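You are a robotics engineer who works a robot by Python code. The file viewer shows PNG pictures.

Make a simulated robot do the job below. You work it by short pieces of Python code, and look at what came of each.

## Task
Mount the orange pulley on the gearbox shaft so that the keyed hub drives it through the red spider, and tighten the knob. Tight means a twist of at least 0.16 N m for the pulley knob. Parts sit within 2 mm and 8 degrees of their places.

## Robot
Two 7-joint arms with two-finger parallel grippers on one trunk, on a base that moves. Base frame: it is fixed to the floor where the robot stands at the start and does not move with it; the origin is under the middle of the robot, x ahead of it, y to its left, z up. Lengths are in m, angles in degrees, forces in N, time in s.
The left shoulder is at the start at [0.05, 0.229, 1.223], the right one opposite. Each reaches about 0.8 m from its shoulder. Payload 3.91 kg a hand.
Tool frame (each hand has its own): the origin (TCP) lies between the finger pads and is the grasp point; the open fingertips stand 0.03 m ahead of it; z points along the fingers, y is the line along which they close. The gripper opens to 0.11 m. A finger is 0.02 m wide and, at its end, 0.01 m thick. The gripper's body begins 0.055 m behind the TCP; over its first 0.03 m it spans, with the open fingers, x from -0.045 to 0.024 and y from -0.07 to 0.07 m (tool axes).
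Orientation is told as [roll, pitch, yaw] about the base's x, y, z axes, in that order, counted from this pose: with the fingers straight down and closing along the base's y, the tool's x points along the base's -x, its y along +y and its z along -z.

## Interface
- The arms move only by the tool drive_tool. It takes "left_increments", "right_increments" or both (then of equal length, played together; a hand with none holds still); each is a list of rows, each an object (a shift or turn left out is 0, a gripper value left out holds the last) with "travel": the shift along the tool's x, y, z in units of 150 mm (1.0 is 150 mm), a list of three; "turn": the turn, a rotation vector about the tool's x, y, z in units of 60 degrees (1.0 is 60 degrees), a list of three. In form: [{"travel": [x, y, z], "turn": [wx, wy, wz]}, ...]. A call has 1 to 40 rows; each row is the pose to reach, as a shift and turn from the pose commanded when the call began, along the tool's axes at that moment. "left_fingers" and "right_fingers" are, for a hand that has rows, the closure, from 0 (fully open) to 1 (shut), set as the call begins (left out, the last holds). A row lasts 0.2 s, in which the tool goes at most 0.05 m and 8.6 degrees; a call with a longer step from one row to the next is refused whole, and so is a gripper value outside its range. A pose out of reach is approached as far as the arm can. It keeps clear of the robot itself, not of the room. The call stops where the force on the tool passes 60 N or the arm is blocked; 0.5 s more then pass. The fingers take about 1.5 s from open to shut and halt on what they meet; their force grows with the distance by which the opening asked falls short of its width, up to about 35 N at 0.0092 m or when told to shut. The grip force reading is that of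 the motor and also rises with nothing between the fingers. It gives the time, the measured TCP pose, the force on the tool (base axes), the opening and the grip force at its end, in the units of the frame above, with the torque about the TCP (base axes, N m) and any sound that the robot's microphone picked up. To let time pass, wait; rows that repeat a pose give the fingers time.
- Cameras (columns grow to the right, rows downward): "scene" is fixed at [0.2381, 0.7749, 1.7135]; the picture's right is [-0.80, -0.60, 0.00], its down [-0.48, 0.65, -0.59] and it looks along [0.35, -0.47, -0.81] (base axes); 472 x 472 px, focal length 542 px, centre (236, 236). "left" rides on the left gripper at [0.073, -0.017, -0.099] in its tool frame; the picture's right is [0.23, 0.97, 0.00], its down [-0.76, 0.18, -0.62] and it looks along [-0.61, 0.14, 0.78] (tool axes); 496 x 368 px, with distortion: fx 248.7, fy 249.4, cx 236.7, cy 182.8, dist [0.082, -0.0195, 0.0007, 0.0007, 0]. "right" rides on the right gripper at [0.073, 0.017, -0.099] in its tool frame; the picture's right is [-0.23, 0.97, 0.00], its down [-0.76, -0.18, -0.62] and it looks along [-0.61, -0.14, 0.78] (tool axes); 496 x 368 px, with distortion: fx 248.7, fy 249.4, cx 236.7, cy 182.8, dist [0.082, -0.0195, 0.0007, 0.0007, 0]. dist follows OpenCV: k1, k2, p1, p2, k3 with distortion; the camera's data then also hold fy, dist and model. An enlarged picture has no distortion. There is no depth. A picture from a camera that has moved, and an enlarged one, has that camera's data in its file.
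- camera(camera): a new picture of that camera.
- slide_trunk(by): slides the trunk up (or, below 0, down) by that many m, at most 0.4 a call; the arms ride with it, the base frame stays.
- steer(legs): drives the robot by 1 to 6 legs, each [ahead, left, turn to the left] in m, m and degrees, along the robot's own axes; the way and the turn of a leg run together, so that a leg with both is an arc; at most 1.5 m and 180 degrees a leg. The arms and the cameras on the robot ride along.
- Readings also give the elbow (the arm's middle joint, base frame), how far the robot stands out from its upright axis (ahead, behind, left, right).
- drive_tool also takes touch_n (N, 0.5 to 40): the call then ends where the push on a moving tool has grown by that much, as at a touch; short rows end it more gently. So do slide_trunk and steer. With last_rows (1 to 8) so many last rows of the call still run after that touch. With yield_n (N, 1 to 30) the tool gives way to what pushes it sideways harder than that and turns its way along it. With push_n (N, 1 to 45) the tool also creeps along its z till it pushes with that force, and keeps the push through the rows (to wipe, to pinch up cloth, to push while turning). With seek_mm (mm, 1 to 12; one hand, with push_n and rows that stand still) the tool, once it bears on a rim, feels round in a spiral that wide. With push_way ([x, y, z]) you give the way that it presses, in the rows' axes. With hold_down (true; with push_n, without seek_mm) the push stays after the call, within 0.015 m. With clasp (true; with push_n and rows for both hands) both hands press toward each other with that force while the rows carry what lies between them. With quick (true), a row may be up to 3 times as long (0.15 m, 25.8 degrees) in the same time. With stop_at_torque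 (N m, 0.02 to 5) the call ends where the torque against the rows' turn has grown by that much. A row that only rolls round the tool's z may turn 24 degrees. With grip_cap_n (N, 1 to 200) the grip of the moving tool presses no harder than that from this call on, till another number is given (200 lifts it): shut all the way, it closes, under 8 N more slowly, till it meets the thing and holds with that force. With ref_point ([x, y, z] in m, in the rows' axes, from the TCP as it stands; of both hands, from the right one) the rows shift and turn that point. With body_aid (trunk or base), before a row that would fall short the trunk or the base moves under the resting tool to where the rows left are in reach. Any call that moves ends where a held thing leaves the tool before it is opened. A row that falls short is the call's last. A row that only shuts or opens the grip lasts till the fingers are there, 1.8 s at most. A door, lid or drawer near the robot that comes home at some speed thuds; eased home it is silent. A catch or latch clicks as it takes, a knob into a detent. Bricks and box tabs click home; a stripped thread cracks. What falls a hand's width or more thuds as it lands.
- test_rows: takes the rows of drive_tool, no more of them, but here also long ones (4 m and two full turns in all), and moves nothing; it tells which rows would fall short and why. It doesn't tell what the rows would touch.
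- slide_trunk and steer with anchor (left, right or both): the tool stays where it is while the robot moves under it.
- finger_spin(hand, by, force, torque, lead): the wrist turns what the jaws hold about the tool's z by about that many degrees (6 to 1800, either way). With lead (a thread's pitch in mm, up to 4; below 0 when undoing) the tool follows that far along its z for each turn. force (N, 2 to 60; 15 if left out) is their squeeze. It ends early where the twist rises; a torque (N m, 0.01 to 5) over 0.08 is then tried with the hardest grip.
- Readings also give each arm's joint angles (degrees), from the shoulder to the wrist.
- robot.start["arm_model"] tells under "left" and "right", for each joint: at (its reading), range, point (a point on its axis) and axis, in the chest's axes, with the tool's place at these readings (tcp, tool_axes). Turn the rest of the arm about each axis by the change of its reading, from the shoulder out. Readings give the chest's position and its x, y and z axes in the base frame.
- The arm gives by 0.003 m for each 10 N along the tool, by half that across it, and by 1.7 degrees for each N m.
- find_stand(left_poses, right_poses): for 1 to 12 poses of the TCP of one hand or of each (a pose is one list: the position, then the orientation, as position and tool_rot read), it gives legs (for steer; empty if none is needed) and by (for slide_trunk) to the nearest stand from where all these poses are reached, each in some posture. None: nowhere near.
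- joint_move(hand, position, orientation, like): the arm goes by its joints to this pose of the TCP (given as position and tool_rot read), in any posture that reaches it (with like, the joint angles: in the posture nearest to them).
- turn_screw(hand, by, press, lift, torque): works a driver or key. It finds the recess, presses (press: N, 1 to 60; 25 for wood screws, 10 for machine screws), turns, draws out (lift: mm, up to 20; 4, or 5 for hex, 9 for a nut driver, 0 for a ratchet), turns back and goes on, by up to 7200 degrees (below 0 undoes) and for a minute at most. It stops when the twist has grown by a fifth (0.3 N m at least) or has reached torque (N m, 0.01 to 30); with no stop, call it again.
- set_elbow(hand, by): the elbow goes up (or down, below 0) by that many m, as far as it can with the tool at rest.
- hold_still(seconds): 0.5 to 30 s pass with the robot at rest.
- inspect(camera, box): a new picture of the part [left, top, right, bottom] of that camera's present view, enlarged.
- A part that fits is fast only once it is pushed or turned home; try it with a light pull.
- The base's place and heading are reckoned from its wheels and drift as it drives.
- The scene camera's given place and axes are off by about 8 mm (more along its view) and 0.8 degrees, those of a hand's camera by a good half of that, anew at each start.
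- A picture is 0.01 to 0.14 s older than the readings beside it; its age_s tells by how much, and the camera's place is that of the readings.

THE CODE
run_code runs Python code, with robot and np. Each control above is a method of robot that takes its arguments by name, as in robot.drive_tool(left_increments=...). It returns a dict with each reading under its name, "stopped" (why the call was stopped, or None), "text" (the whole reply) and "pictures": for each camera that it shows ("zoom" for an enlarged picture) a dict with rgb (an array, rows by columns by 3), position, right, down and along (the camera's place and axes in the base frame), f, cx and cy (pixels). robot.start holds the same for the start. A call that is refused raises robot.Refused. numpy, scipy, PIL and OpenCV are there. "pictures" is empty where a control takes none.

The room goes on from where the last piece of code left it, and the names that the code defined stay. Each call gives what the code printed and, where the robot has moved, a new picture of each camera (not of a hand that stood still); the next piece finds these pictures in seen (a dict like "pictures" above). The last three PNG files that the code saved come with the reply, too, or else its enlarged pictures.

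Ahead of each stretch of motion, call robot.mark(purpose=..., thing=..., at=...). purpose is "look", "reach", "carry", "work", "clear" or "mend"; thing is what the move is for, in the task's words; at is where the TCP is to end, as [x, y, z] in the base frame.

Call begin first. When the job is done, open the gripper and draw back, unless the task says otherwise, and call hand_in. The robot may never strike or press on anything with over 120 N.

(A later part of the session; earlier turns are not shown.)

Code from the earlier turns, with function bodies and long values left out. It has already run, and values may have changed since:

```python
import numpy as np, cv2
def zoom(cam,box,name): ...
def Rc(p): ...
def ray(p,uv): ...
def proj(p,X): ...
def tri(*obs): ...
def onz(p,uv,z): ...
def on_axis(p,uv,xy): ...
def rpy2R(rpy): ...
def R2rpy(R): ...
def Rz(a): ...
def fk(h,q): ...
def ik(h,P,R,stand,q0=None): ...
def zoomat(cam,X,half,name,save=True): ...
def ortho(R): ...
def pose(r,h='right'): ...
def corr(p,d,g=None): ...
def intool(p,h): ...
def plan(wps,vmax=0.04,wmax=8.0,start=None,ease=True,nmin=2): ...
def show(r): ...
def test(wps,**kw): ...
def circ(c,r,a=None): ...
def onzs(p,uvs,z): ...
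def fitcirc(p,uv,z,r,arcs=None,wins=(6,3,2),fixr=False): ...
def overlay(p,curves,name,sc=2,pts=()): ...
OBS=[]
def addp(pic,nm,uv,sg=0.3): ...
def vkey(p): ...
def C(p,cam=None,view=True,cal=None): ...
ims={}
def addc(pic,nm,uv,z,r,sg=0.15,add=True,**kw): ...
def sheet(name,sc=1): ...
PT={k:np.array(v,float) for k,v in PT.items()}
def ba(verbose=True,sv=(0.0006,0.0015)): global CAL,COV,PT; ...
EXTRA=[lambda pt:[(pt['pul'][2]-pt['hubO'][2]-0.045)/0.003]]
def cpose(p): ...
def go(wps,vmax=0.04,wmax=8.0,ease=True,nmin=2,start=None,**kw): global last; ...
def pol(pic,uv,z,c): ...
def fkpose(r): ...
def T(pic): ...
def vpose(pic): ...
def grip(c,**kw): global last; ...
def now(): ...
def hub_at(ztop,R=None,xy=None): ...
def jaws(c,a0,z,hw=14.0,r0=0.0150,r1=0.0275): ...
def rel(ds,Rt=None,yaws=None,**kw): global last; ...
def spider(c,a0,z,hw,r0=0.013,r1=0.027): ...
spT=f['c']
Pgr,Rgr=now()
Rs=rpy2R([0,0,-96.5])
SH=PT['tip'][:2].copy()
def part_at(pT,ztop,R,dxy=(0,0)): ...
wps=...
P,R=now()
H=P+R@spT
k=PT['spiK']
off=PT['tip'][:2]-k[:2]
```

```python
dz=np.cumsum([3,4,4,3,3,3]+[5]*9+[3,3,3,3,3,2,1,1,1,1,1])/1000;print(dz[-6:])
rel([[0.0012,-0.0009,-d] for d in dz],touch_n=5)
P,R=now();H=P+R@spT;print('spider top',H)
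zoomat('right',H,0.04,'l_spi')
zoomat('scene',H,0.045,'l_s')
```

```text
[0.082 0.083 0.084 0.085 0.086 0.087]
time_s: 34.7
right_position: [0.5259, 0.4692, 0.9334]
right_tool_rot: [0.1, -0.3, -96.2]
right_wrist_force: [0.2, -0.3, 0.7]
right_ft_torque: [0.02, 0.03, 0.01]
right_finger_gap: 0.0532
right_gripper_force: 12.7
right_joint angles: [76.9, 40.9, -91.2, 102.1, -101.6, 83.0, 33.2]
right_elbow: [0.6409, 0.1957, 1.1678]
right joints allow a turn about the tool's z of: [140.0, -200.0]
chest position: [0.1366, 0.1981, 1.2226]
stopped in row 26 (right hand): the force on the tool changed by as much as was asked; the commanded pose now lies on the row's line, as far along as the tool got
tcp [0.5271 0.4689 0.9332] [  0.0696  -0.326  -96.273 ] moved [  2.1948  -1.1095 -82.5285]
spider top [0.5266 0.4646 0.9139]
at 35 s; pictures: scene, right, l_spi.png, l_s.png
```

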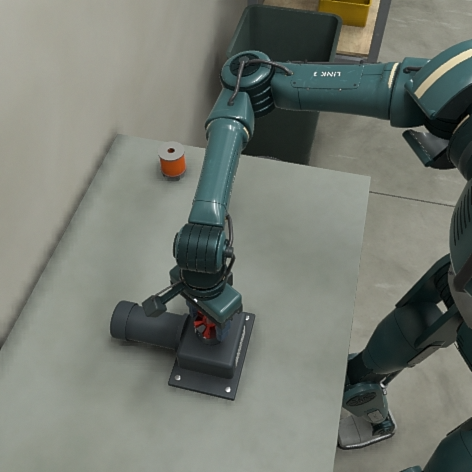

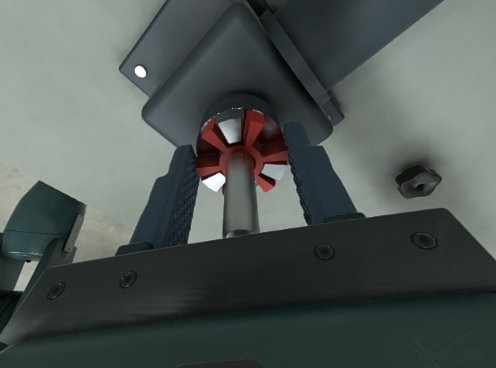

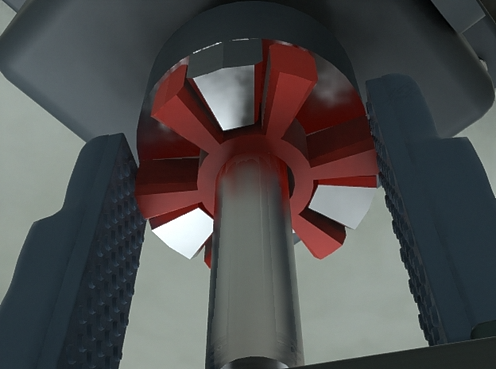

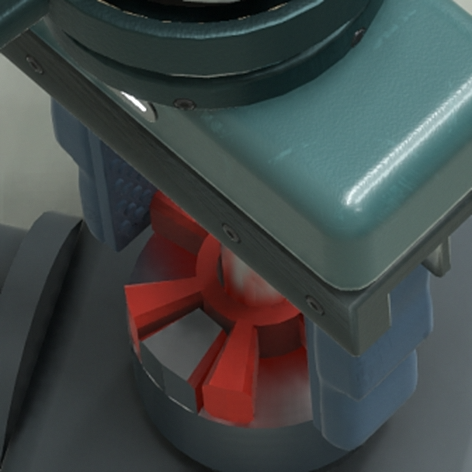

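```python
pu=PT['pul']
def oncyl(pic,uv,c,r,p=None):
    o,d=ray(p or C(pic),uv);a=d[:2]@d[:2];b=d[:2]@(o[:2]-c[:2]);cc=(o[:2]-c[:2])@(o[:2]-c[:2])-r*r
    t=(-b-np.sqrt(max(0,b*b-a*cc)))/a;X=o+t*d;return round(np.degrees(np.arctan2(X[1]-c[1],X[0]-c[0]))%360,1),round(X[2],4)
print([oncyl('pul',u,pu,0.0275) for u in [(308,392),(309,415),(316,419),(354,365),(354,385),(157,395),(147,378)]])
print([oncyl('rpul',u,pu,0.0275) for u in [(229,157),(294,152),(238,187),(304,179)]])
print([oncyl('lpul',u,pu,0.0275) for u in [(249,107),(312,120),(235,130),(298,146)]])
def pulley(c,a0,Ht=0.067,hj=0.013,hw=17,sg=1):
    c=np.array(c[:3]);e=np.array([0,0,sg]);out=[circ(c,0.0295,np.arange(0,360,8)),circ(c-e*(Ht-hj),0.0295,np.arange(0,360,8))]
    for k in range(3):
        out.append(circ(c-e*Ht,0.0275,np.linspace(a0+120*k-13,a0+120*k+13,6)))
        for s_ in (-1,1): out.append(np.vstack([circ(c-e*z,0.0275,[a0+120*k+s_*hw]) for z in np.linspace(Ht-hj,Ht-0.002,6)]))
    return out
overlay(C('pul'),pulley(pu,184),'ov1');overlay(C('rpul'),pulley(pu,184),'ov2');overlay(C('lpul'),pulley(pu,184),'ov3');
```

```text
[(np.float64(160.1), np.float64(0.8065)), (np.float64(159.0), np.float64(0.7987)), (np.float64(162.6), np.float64(0.7962)), (np.float64(193.5), np.float64(0.8031)), (np.float64(191.3), np.float64(0.797)), (np.float64(69.2), np.float64(0.7968)), (np.float64(53.1), np.float64(0.7953))]
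[(np.float64(185.9), np.float64(0.7989)), (np.float64(151.0), np.float64(0.7976)), (np.float64(187.4), np.float64(0.8088)), (np.float64(152.2), np.float64(0.8069))]
[(np.float64(191.6), np.float64(0.7987)), (np.float64(158.5), np.float64(0.7985)), (np.float64(191.2), np.float64(0.8074)), (np.float64(157.7), np.float64(0.8081))]
at 35 s; pictures: ov1.png, ov2.png, ov3.png
```

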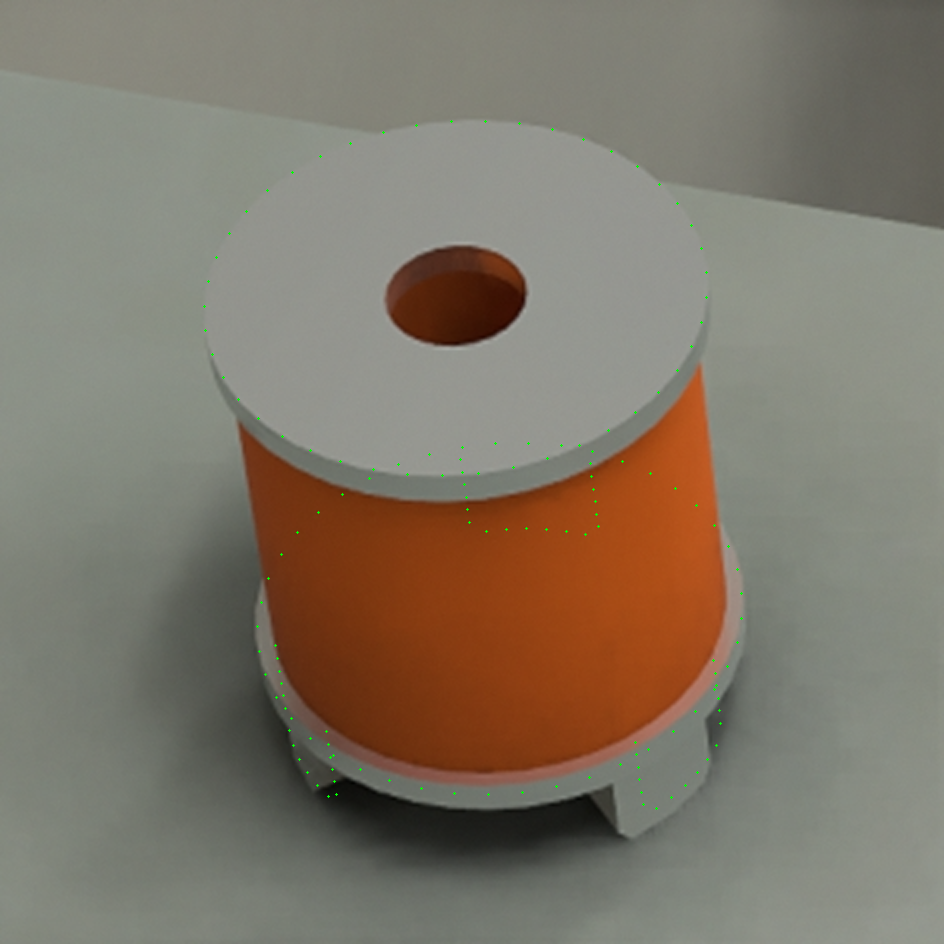

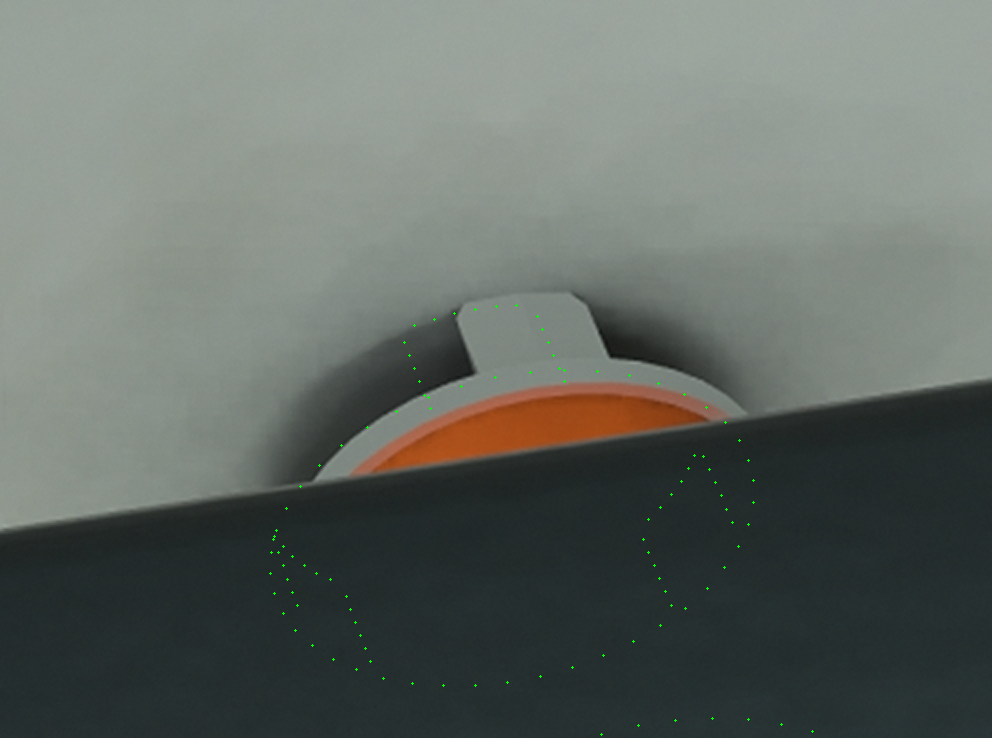

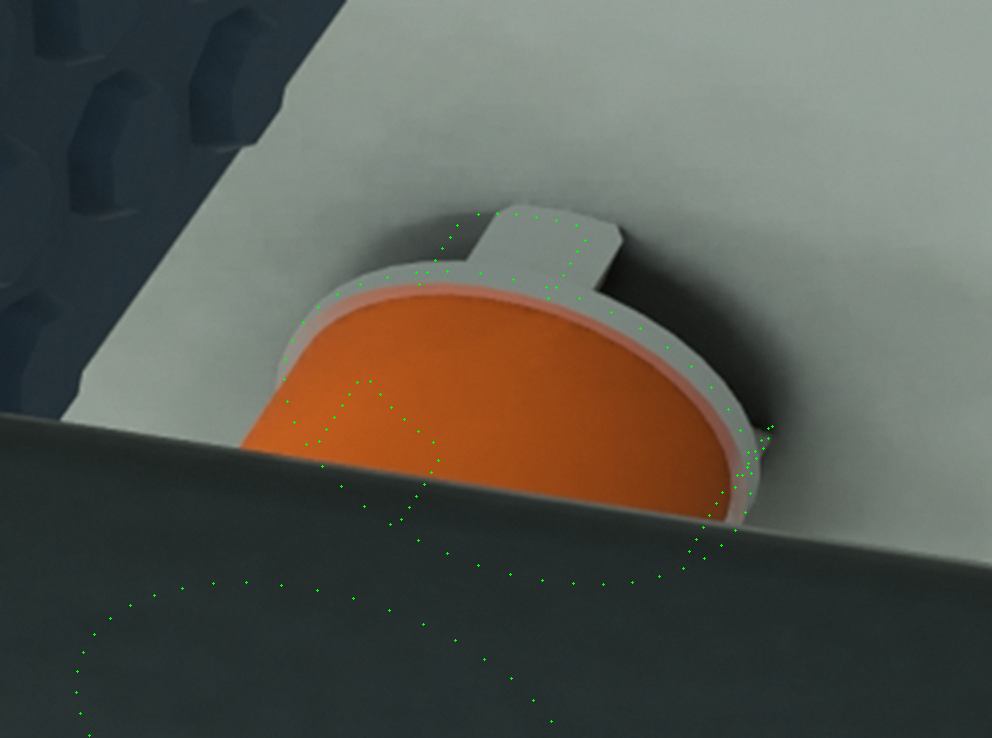

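```python
P,R=now()
robot.mark(purpose='clear',thing='red spider',at=[float(P[0]),float(P[1]),1.02])
grip(0.3,grip_cap_n=200)
Rp=rpy2R([0,0,-64])
robot.mark(purpose='reach',thing='orange pulley',at=[0.873,0.172,0.841])
go([(P+[0,0,0.05],R),(P+[0.003,-0.02,0.092],R),(np.array([0.72,0.29,1.0]),rpy2R([0,0,-78])),(np.array([0.86,0.18,0.945]),Rp),(np.array([0.873,0.172,0.918]),Rp)],vmax=0.038,right_fingers=0.24)
zoomat('right',pu[:3]-[0,0,0.025],0.055,'m_pul')
zoomat('scene',PT['hubS'][:3]+[0,0,0.02],0.045,'m_s')
```

```text
time_s: 35.5
right_position: [0.5258, 0.4691, 0.9334]
right_tool_rot: [0.1, -0.3, -96.2]
right_wrist_force: [-0.1, -0.2, 0.0]
right_mean force: [-0.14, -0.33, 0.22]
right_ft_torque: [0.03, 0.03, -0.01]
right_finger_gap: 0.077
right_gripper_force: 0.1
right_joint angles: [76.9, 40.9, -91.2, 102.1, -101.6, 83.0, 33.2]
right_elbow: [0.6409, 0.1957, 1.1678]
right joints allow a turn about the tool's z of: [140.0, -200.0]
chest position: [0.1367, 0.1981, 1.2227]
16 rows
time_s: 39.1
right_position: [0.8715, 0.1716, 0.9154]
right_tool_rot: [-0.1, 0.4, -64.1]
right_wrist_force: [-0.1, -0.1, 0.3]
right_ft_torque: [-0.01, 0.03, 0.0]
right_finger_gap: 0.0833
right_gripper_force: 0.1
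right_joint angles: [72.9, 78.1, -91.5, 64.2, -84.8, 72.0, -75.6]
right_elbow: [0.6423, 0.001, 1.1968]
right joints allow a turn about the tool's z of: [240.0, -90.0]
chest position: [0.1368, 0.1982, 1.2226]
cam tcp [0.8732 0.1715 0.9166] [ -0.0534   0.3482 -64.1834] err [ 0.1865 -0.5373 -1.3926]
at 39 s; pictures: scene, right, m_pul.png, m_s.png
```

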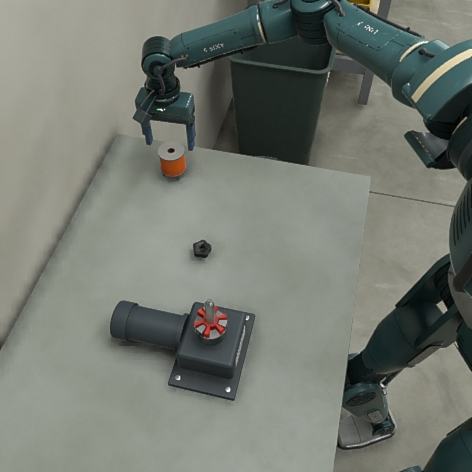

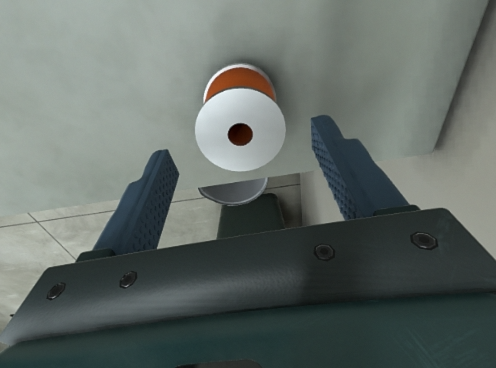

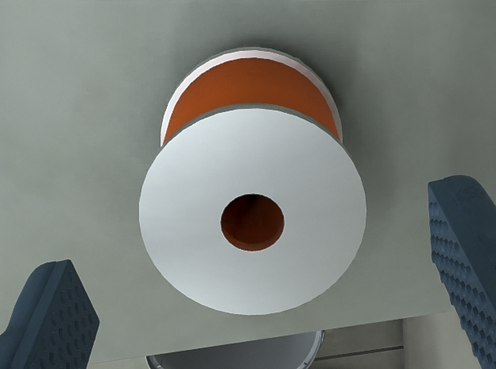

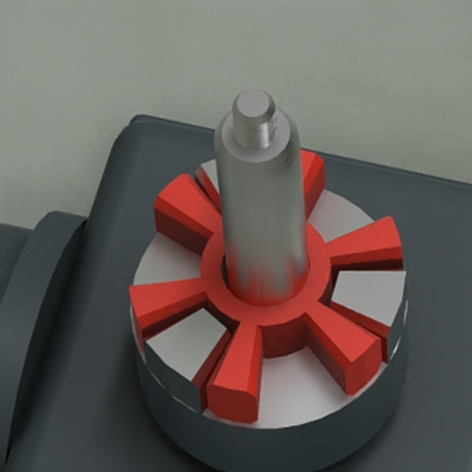

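```python
f=addc('m_pul','pul',(252.5,222),pu[2],0.0083,add=False);addc('m_pul','pul',f['uv'],pu[2],0.0295*f['r']/0.0083,wins=(8,4,2));ims.clear()
EXTRA[0]=lambda pt:[(pt['pul'][2]-pt['hubO'][2]-0.047)/0.003]
ba(sv=(0.0008,0.0015));pu=PT['pul']
f=addc('m_s','sp',(267,272),PT['hubS'][2]+0.014,0.0128,add=False,arcs=[(30,240)]);ims.clear()
overlay(C('m_s'),spider(f['c'],53.5,f['c'][2],6.5)+jaws(PT['hubS'],203.5,PT['hubS'][2]+.013,13),'ov2')
zoomat('scene',pu[:3]-[0,0,0.045],0.045,'m_sp',save=False)
overlay(C('m_sp'),pulley(pu,176,0.070),'ov1');
```

```text
m_pul pul [0.874  0.17   0.8657] 8.53 [252.5 223.5] 180 180
m_pul pul [0.874  0.17   0.8657] 30.46 [252.5 223.4] 180 180
cost 16.407190891043022
scene [ 4.3896 -0.0321 -6.2488  9.8256 -3.8708  2.8522] +- [2.2 1.6 1.6 1.3 2.1 2.8]
left [ 8.1191  0.436   0.3206  7.0901 -4.8194  0.1167] +- [0.7 0.9 1.4 2.7 3.1 3.2]
right [-1.267  -1.5583 -2.9541 -5.0772 -3.4715  2.3474] +- [0.3 0.7 1.1 1.3 1.4 1.6]
g [4.5536 3.283  5.9966] +- [1.8 2.  3.4]
fg [ 9.7912 55.4668 29.51  ] +- [0.2 0.3 1.1]
hubO [0.6114 0.6786 0.8208 0.0275] +- [0.5 0.6 1.5]
tip [0.5256 0.4655 0.9785 0.003 ] +- [0.4 0.4 1.4]
boss [0.5256 0.4655 0.8765 0.024 ] +- [0.4 0.4 1.5]
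b1 [ 0.4559  0.5133  0.8118 -0.    ] +- [0.4 0.5 1.5]
b2 [0.539  0.5488 0.8118 0.    ] +- [0.4 0.5 1.5]
b3 [0.5123 0.3822 0.8118 0.    ] +- [0.5 0.5 1.5]
spi [0.7095 0.1538 0.8145 0.0086] +- [0.5 0.7 1.6]
knob [ 0.6776  0.3103  0.8192 -0.    ] +- [1.  1.1 2.4]
pul [0.8727 0.173  0.8701 0.0294] +- [0.8 0.9 1.7]
hubF [0.5259 0.4649 1.01   0.0275] +- [0.4 0.5 1.4]
hubS [0.5258 0.4659 0.8993 0.0275] +- [0.4 0.5 1.5]
spiK [0.5244 0.4665 0.9975 0.0087] +- [0.5 0.5 1.4]
m_s sp [0.5262 0.4655 0.9133] 12.86 [265.6 266.8] 86 105
at 39 s; pictures: ov2.png, ov1.png
```

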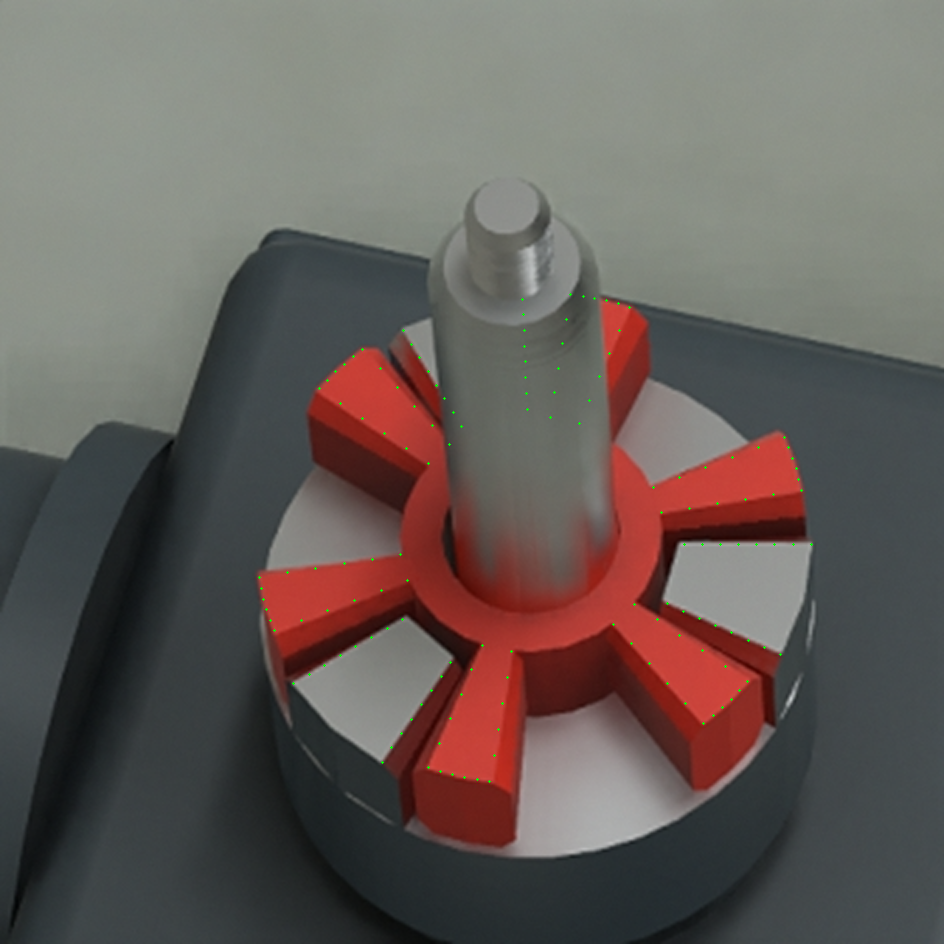

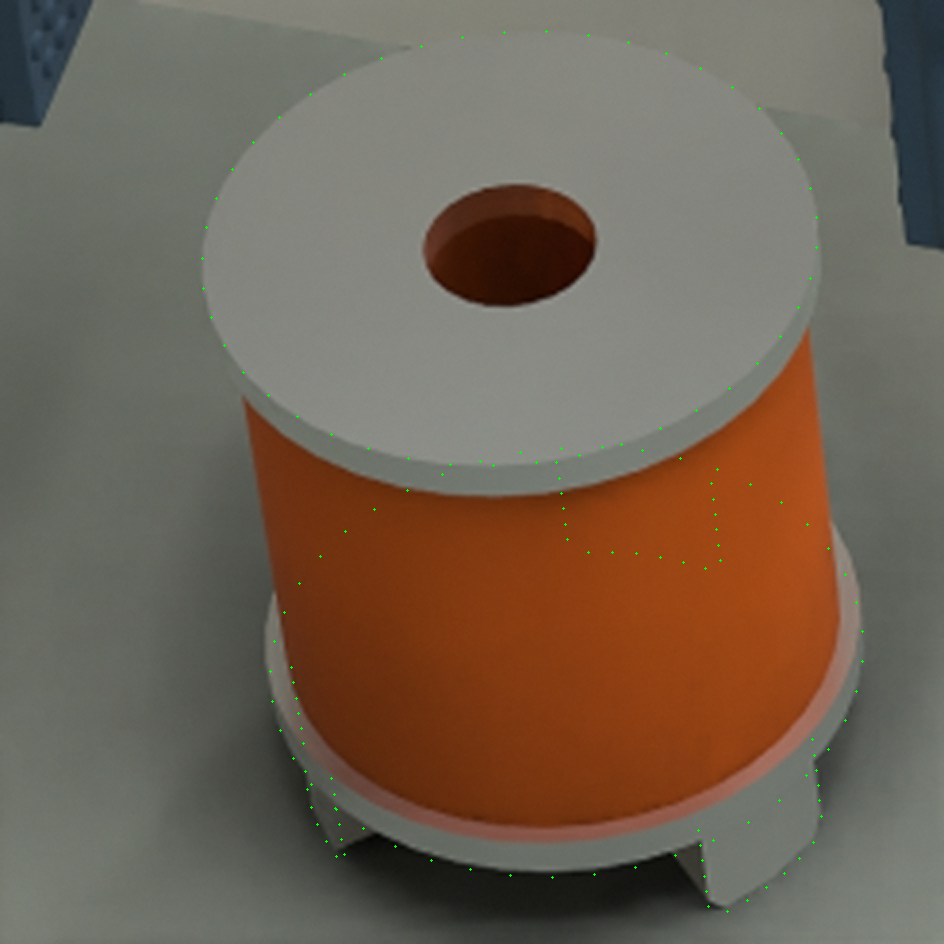

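```python
Pp=np.array([pu[0],pu[1],pu[2]-0.0275])
robot.mark(purpose='reach',thing='orange pulley',at=[float(v) for v in Pp])
go([(Pp,Rp)],vmax=0.02,start=vpose('m_pul'))
zoomat('right',pu[:3],0.04,'n_pul',save=False)
f=addc('n_pul','pul',proj(C('n_pul'),pu[:3])[0],pu[2],0.0083,add=False,wins=(12,5,2));addc('n_pul','pul',f['uv'],pu[2],0.0294*f['r']/0.00825,wins=(8,4,2));sheet('fit')
ba(sv=(0.0008,0.0015),verbose=False);pu=PT['pul']
P,R=vpose('n_pul');print(pu,'pulley top in tool',R.T@(pu[:3]-P),R2rpy(R))
```

```text
5 rows
time_s: 40.5
right_position: [0.8726, 0.1723, 0.8411]
right_tool_rot: [0.1, -0.2, -63.8]
right_wrist_force: [0.2, 0.0, 0.0]
right_ft_torque: [0.02, 0.05, -0.02]
right_finger_gap: 0.0833
right_gripper_force: 0.1
right_joint angles: [63.6, 71.5, -93.0, 55.6, -80.7, 62.2, -79.1]
right_elbow: [0.6491, 0.0275, 1.1695]
right joints allow a turn about the tool's z of: [250.0, -90.0]
chest position: [0.1367, 0.1981, 1.2225]
cam tcp [0.8738 0.1719 0.8423] [  0.0771  -0.2235 -63.8463] err [ 1.0641 -1.11   -0.3289]
n_pul pul [0.8732 0.1735 0.8701] 8.16 [258.4 188.4] 180 180
n_pul pul [0.8732 0.1735 0.8701] 29.21 [258.4 188.5] 100 180
[0.873  0.1729 0.8697 0.0294] pulley top in tool [-0.0001 -0.0001 -0.0269] [  0.029   -0.1909 -63.8361]
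at 41 s; pictures: scene, right, fit.png
```

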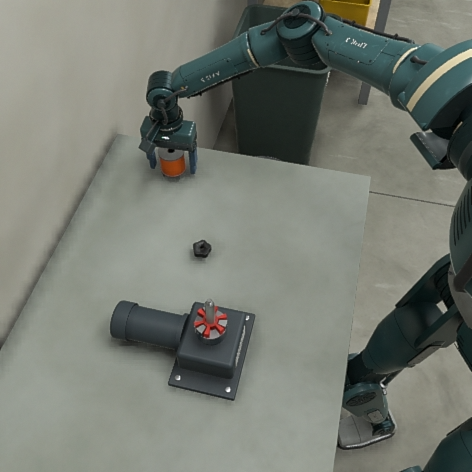

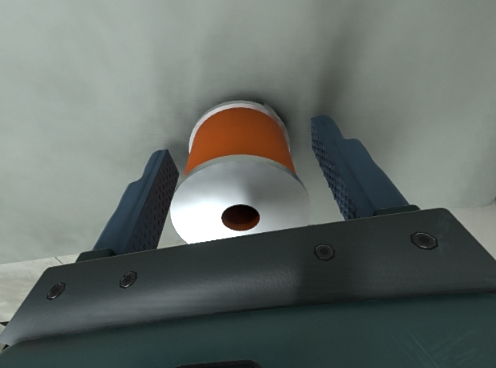

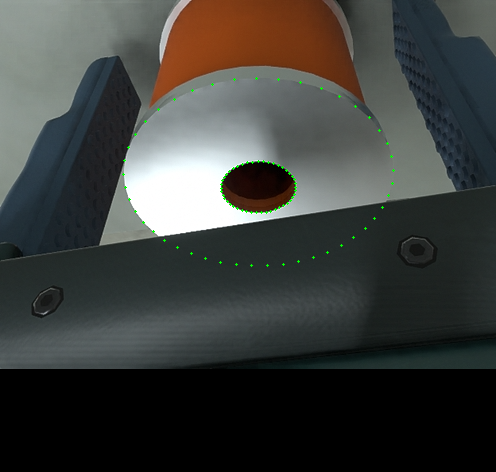

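```python
grip(1.0,grip_cap_n=28)
Pgr,Rgr=now();print(Pgr,R2rpy(Rgr))
zoomat('right',pu[:3]-[0,0,0.022],0.045,'o_pul',save=False)
p=T('o_pul');f=fitcirc(p,proj(p,np.array([0,0,-0.0269]))[0],-0.0269,0.0082,wins=(10,5,2));print(f);puT=f['c']
def az2tool(a,R): v=R.T@[np.cos(np.radians(a)),np.sin(np.radians(a)),0];return np.degrees(np.arctan2(v[1],v[0]))
aT=az2tool(175.3,Rgr);print(aT)
overlay(p,pulley(puT,aT,0.069,sg=-1),'ov1')
zoomat('right',pu[:3]+[0.015,0.022,-0.062],0.015,'o_jaw',save=False)
overlay(T('o_jaw'),pulley(puT,aT,0.069,sg=-1),'ov2')
zoomat('scene',pu[:3]-[0,0,0.045],0.045,'o_sp',save=False)
overlay(C('o_sp'),pulley(pu,175.3,0.069),'ov3');
```

```text
time_s: 41.8
right_position: [0.8733, 0.1725, 0.8422]
right_tool_rot: [0.1, -0.2, -63.8]
right_wrist_force: [-0.2, -0.4, 0.2]
right_mean force: [0.02, -0.01, 0.06]
right_ft_torque: [0.03, -0.02, -0.03]
right_finger_gap: 0.0578
right_gripper_force: 27.8
right_joint angles: [63.7, 71.5, -93.0, 55.7, -80.8, 62.3, -79.1]
right_elbow: [0.6491, 0.0275, 1.1695]
right joints allow a turn about the tool's z of: [250.0, -90.0]
chest position: [0.1367, 0.1981, 1.2225]
[0.8738 0.1723 0.8428] [  0.0633  -0.2365 -63.7635]
{'c': array([ 0.0008,  0.0001, -0.0269]), 'r': np.float64(0.008104121261716758), 'uv': array([257.0141, 250.9752]), 'ang': np.float64(0.07604952096723906), 'inl': 180, 'n': 180}
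-59.06361310780783
at 42 s; pictures: scene, right, ov1.png, ov2.png, ov3.png
```

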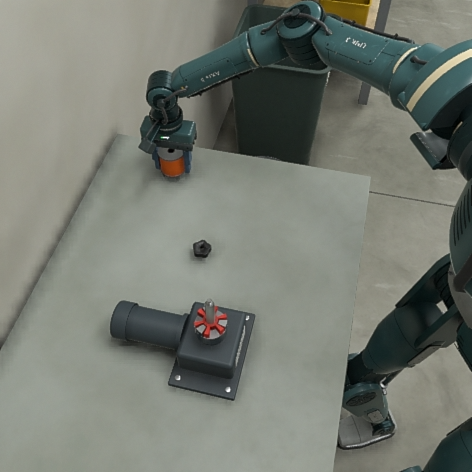

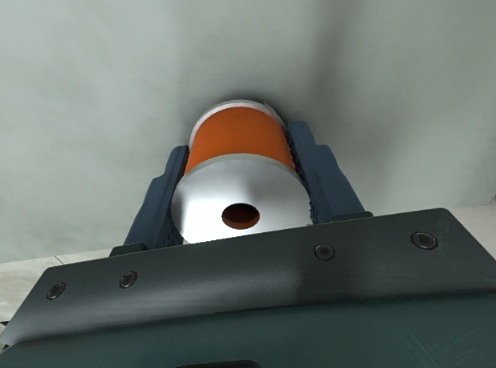

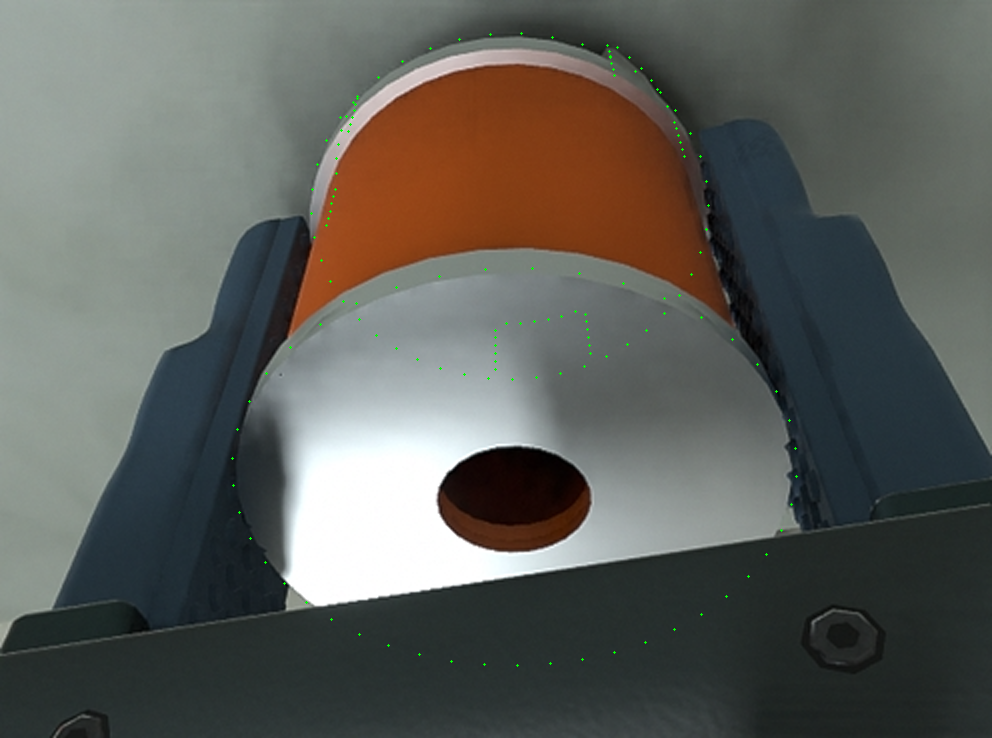

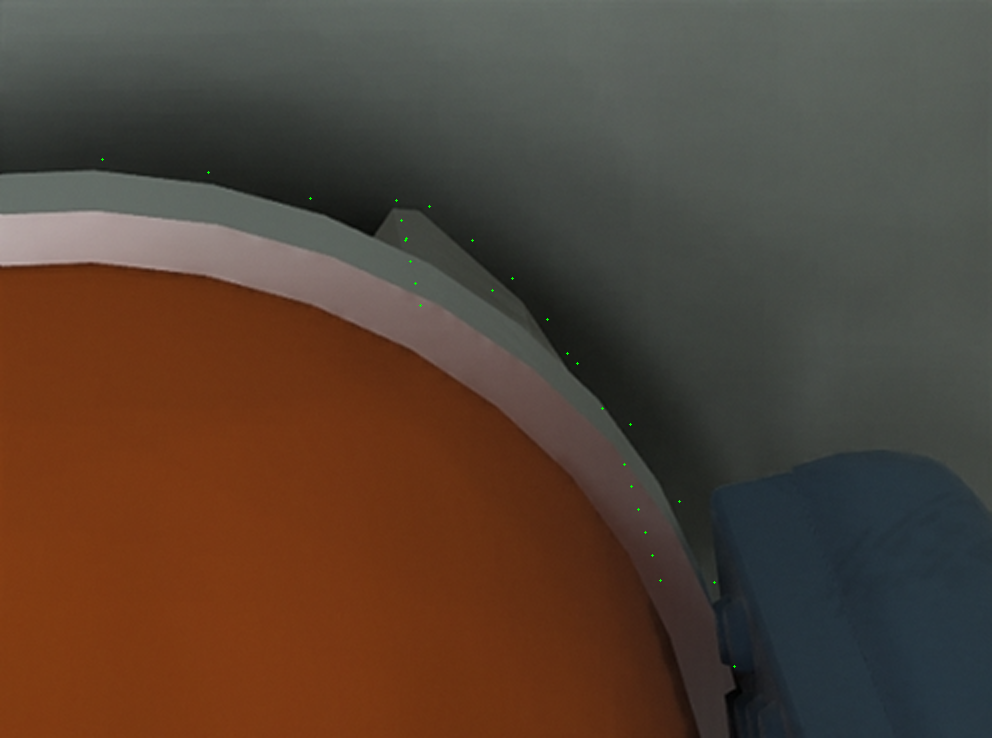

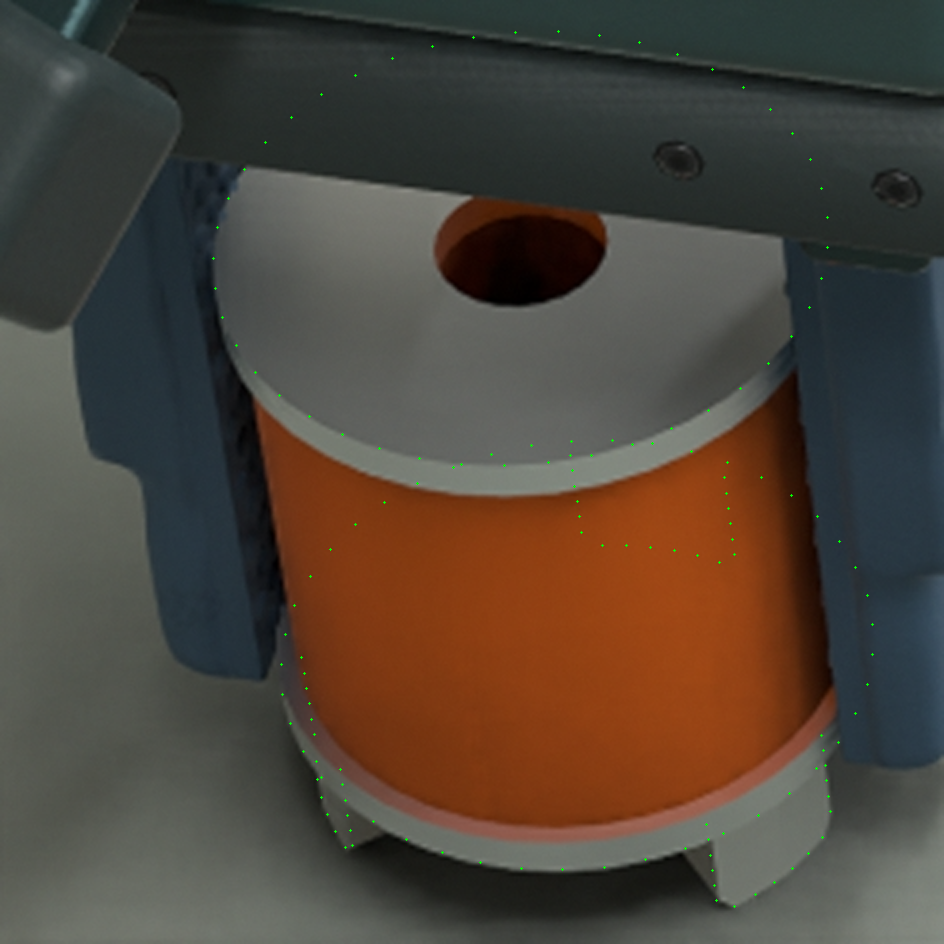

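```python
puT=np.array([0.0003,0.0,-0.0265]);SH=PT['tip'][:2].copy()
Rs=Rz(-31.9)@Rgr
wps=[(Pgr+[-0.006,0.005,0.045],Rgr),(np.array([0.70,0.32,1.01]),Rz(-17)@Rgr),part_at(puT,1.066,Rs,(0.03,-0.025)),part_at(puT,1.047,Rs)]
test(wps+[part_at(puT,0.967,Rs)],start=now())
robot.mark(purpose='carry',thing='orange pulley',at=[float(v) for v in part_at(puT,0.969,Rs)[0]])
go(wps,vmax=0.033)
P,R=now();H=P+R@puT;print('pulley top',H)
zoomat('right',H-[0,0,0.035],0.055,'p_pul')
zoomat('scene',H-[0,0,0.085],0.055,'p_s')
zoomat('right',PT['b1'][:3],0.025,'p_b1')
```

```text
every row is in reach
17 rows
time_s: 45.6
right_position: [0.5237, 0.4657, 1.0192]
right_tool_rot: [0.1, -0.3, -95.8]
right_wrist_force: [0.6, 0.0, -4.1]
right_ft_torque: [0.0, -0.01, 0.02]
right_finger_gap: 0.0578
right_gripper_force: 27.8
right_joint angles: [85.8, 42.7, -86.6, 106.4, -92.8, 91.6, 34.2]
right_elbow: [0.6537, 0.1918, 1.2016]
right joints allow a turn about the tool's z of: [140.0, -200.0]
chest position: [0.135, 0.1987, 1.2199]
cam tcp [0.5244 0.4652 1.0197] [  0.0841  -0.1922 -95.7604] err [-1.1536 -0.0064 -0.798 ]
pulley top [0.5244 0.4655 1.0462]
at 46 s; pictures: scene, right, p_pul.png, p_s.png, p_b1.png
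```

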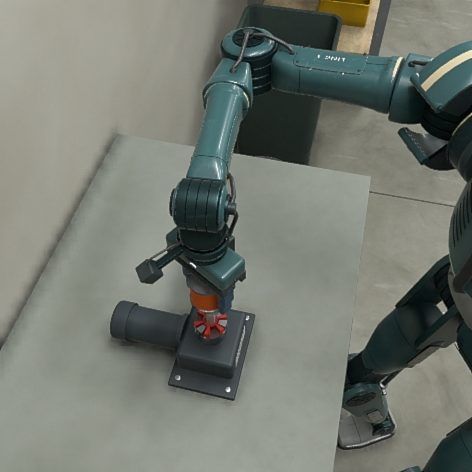

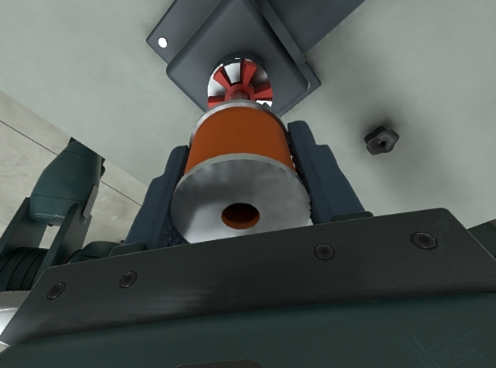

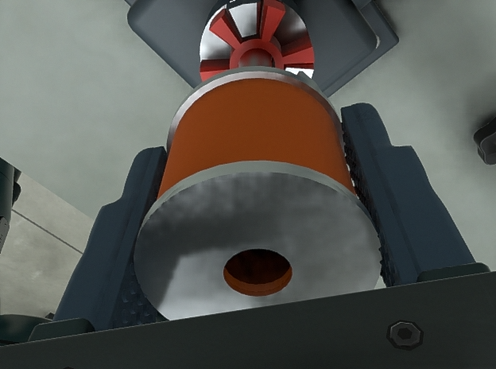

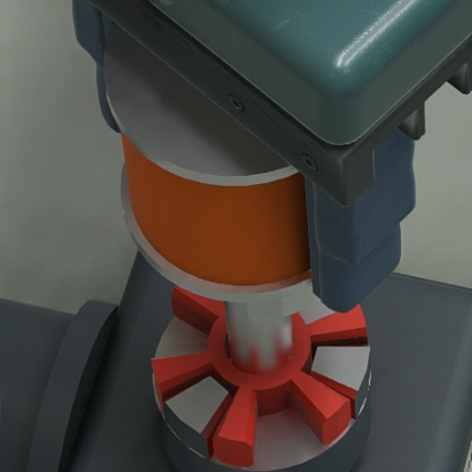

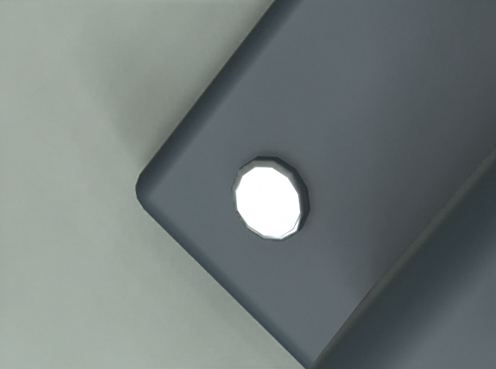

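```python
addp('p_b1','b1',(268,203),.3)
zoomat('right',PT['hubS'][:3],0.04,'p_hub',save=False);zoomat('right',H-[0,0,0.05],0.038,'p_fl',save=False)
zoomat('scene',H-[0,0,0.075],0.036,'p_s2',save=False)
addc('p_hub','hubS',proj(C('p_hub'),PT['hubS'][:3])[0],PT['hubS'][2],0.0275,wins=(10,5,2),arcs=[(-10,190)])
Hb=H-[0,0,0.056]
addc('p_fl','pulB',proj(C('p_fl'),Hb)[0],Hb[2],0.0294,arcs=[(40,155)],fixr=True,wins=(4,3,2))
addc('p_s2','pulB',proj(C('p_s2'),Hb)[0],Hb[2],0.0294,arcs=[(50,150)],fixr=True,wins=(6,4,2))
OBS[:]=[(o[0],o[1],o[2],None if o[1]=='pulB' else o[3],o[4]) for o in OBS]
addc('p_pul','pulT',(258,271),H[2],0.0082);addc('p_s','pulT',proj(C('p_s'),H)[0],H[2],0.0294,arcs=[(55,150)],fixr=True,wins=(6,4,2))
OBS[:]=[(o[0],o[1],o[2],None if o[1]=='pulT' else o[3],o[4]) for o in OBS]
PT['pulB']=np.r_[Hb,.0294];PT['pulT']=np.r_[H,.0294]
sheet('fit')
ba(sv=(0.0008,0.0015))
b=PT['pulB'];print('offset',(PT['tip'][:2]-b[:2])*1000,'travel',b[2]-PT['hubS'][2]-0.014)
overlay(C('p_s2'),pulley(b[:3]+[0,0,0.056],143.5,0.069),'ov1');
```

```text
p_hub hubS [0.5258 0.465  0.8993] 27.59 [257.1 191. ] 85 100
p_fl pulB [0.5249 0.4648 0.9902] 29.4 [259.8 176.4] 44 58
p_s2 pulB [0.5249 0.4658 0.9902] 29.4 [260.3 197.5] 42 50
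p_pul pulT [0.5248 0.4646 1.0462] 8.24 [257.8 273.7] 180 180
p_s pulT [0.5254 0.466  1.0462] 29.4 [235.2  60.6] 27 48
cost 17.209214878111215
scene [ 4.6424 -0.3037 -6.4201  9.6698 -3.9985  2.8992] +- [2.1 1.4 1.6 1.2 2.1 2.7]
left [ 8.1201  0.5364  0.0404  7.1192 -4.7841  0.1891] +- [0.7 0.9 1.4 2.7 3.1 3.2]
right [-1.3055 -1.4482 -3.2103 -4.9484 -3.36    2.2419] +- [0.3 0.7 1.1 1.3 1.3 1.5]
g [4.8665 3.0634 6.3717] +- [1.7 1.9 3.3]
fg [ 9.8026 55.5204 29.3993] +- [0.2 0.3 1.1]
hubO [0.6113 0.6786 0.8211 0.0275] +- [0.5 0.6 1.5]
tip [0.5256 0.4655 0.9789 0.003 ] +- [0.4 0.4 1.3]
boss [0.5255 0.4655 0.8769 0.024 ] +- [0.4 0.4 1.4]
b1 [ 0.4559  0.5132  0.8122 -0.    ] +- [0.4 0.5 1.5]
b2 [0.5389 0.5488 0.8122 0.    ] +- [0.4 0.5 1.5]
b3 [0.5123 0.3821 0.8122 0.    ] +- [0.4 0.5 1.5]
spi [0.7096 0.1539 0.8149 0.0086] +- [0.5 0.6 1.5]
knob [ 0.6776  0.3104  0.8195 -0.    ] +- [1.  1.1 2.3]
pul [0.873  0.173  0.8701 0.0294] +- [0.6 0.8 1.4]
hubF [0.5259 0.4649 1.0104 0.0275] +- [0.4 0.4 1.3]
hubS [0.5259 0.4658 0.8996 0.0275] +- [0.4 0.4 1.4]
spiK [0.5244 0.4664 0.9978 0.0086] +- [0.4 0.5 1.4]
pulB [0.525  0.4657 0.9904 0.0294] +- [0.4 0.5 1.4]
pulT [0.5252 0.4661 1.0471 0.0294] +- [0.5 0.5 1.3]
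offset [ 0.5534 -0.1636] travel 0.07678641870856485
at 46 s; pictures: fit.png, ov1.png
```

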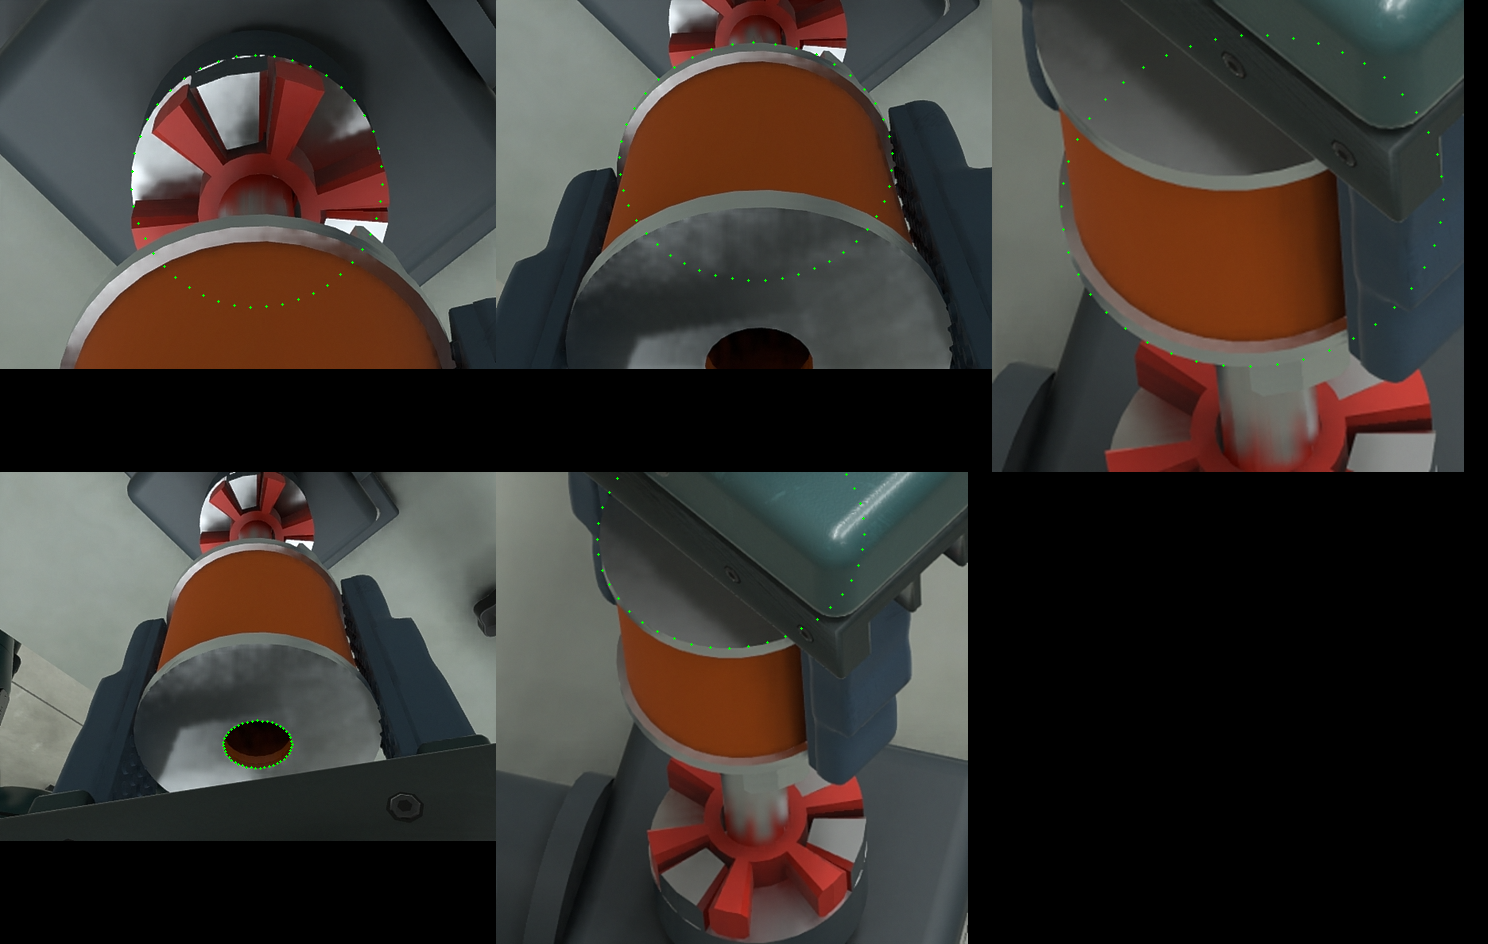

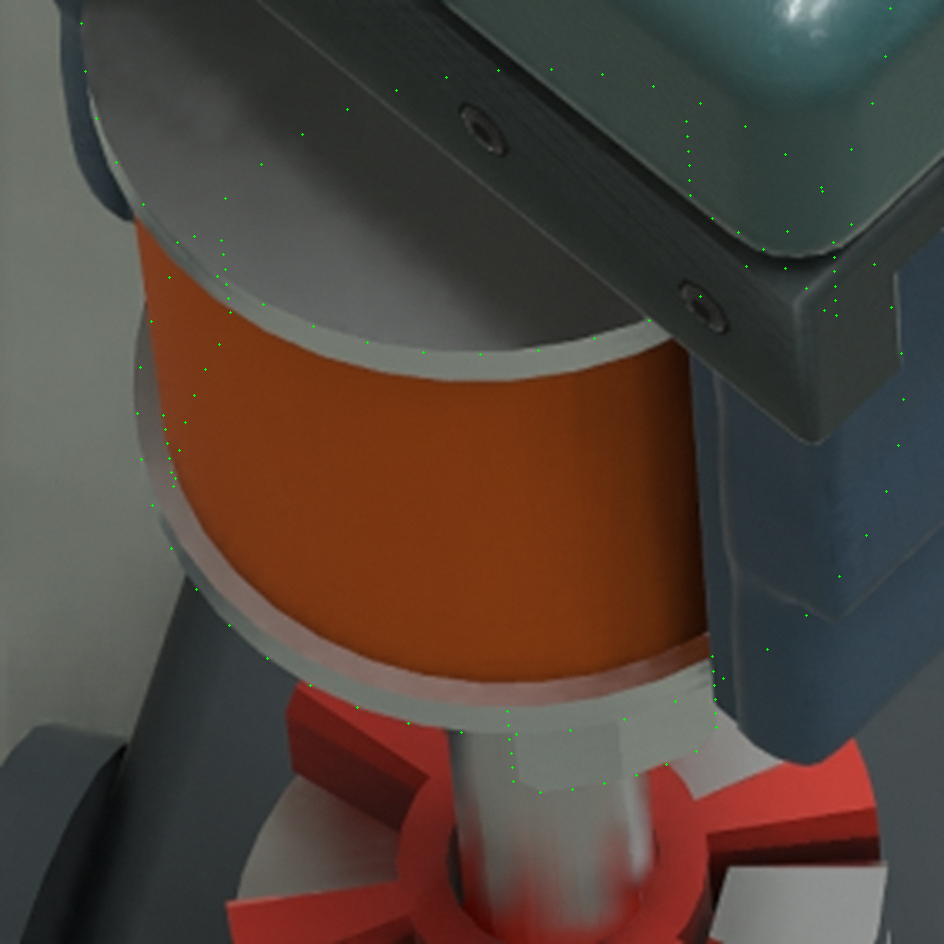

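```python
dz=np.cumsum([4,5,5,5,3,3,3]+[5]*6+[4,3,3,3,3,2,1,1,1,1,1])/1000;print(dz[-6:])
rel([[0.0004,-0.0002,-d] for d in dz],touch_n=10)
P,R=now();H=P+R@puT;print('pulley top',H)
zoomat('right',H-[0,0,0.025],0.05,'q_pul')
zoomat('scene',H-[0,0,0.045],0.05,'q_s')
```

```text
[0.076 0.077 0.078 0.079 0.08  0.081]
time_s: 51.1
right_position: [0.5257, 0.4657, 0.9433]
right_tool_rot: [0.1, -0.2, -95.5]
right_wrist_force: [0.4, -0.1, -2.3]
right_ft_torque: [-0.06, 0.0, 0.0]
right_finger_gap: 0.0576
right_gripper_force: 28.5
right_joint angles: [78.1, 41.9, -90.6, 103.9, -100.7, 84.2, 33.2]
right_elbow: [0.6455, 0.1938, 1.1684]
right joints allow a turn about the tool's z of: [140.0, -200.0]
chest position: [0.1349, 0.1984, 1.2198]
stopped in row 24 (right hand): the force on the tool changed by as much as was asked; the commanded pose now lies on the row's line, as far along as the tool got
tcp [0.5256 0.4653 0.9434] [  0.103   -0.1994 -95.6174] moved [  1.2237   0.1945 -76.3036]
pulley top [0.5256 0.4657 0.9699]
at 51 s; pictures: scene, right, q_pul.png, q_s.png
```

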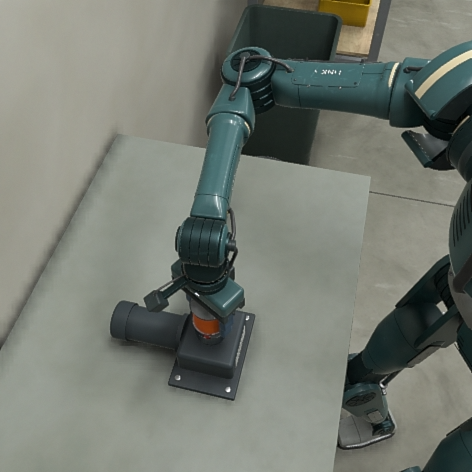

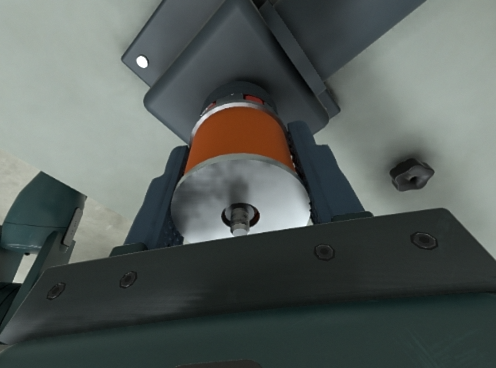

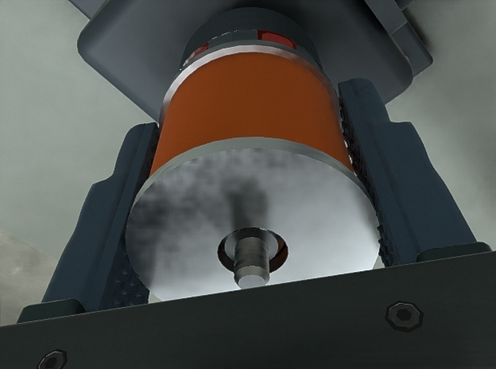

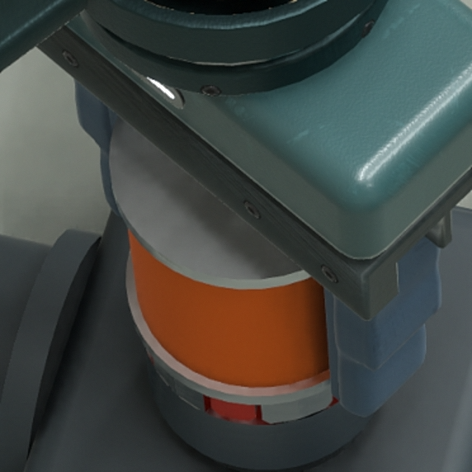

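```python
zoomat('right',PT['knob'][:3],0.03,'q_knob',save=False)
kn=PT['knob']
def star(c,z,a0,r0=0.018,a=0.002,step=6):
    t=np.radians(np.arange(0,360,step));r=r0+a*np.cos(5*(t-np.radians(a0)))
    return np.stack([c[0]+r*np.cos(t),c[1]+r*np.sin(t),0*t+z],1)
print([pol('knob',u,0.823,kn) for u in [(243,154),(307,200),(275,262),(181,258),(166,192)]])
print([pol('f_knob',u,0.823,kn) for u in [(240,72),(378,112),(365,255),(137,190)]])
for k in ('knob','lknob','f_knob','k_knob','q_knob'):
    ims[k]=[star(kn,0.823,12),star(kn,0.811,12),circ(kn[:3],0.004,np.arange(0,360,20))]
sheet('fit')
```

```text
[(np.float64(17.28), np.float64(300.9)), (np.float64(19.05), np.float64(224.0)), (np.float64(20.53), np.float64(160.2)), (np.float64(20.41), np.float64(87.8)), (np.float64(18.4), np.float64(21.1))]
[(np.float64(21.5), np.float64(85.5)), (np.float64(18.99), np.float64(20.6)), (np.float64(17.28), np.float64(300.6)), (np.float64(20.74), np.float64(152.3))]
at 51 s; pictures: fit.png
```

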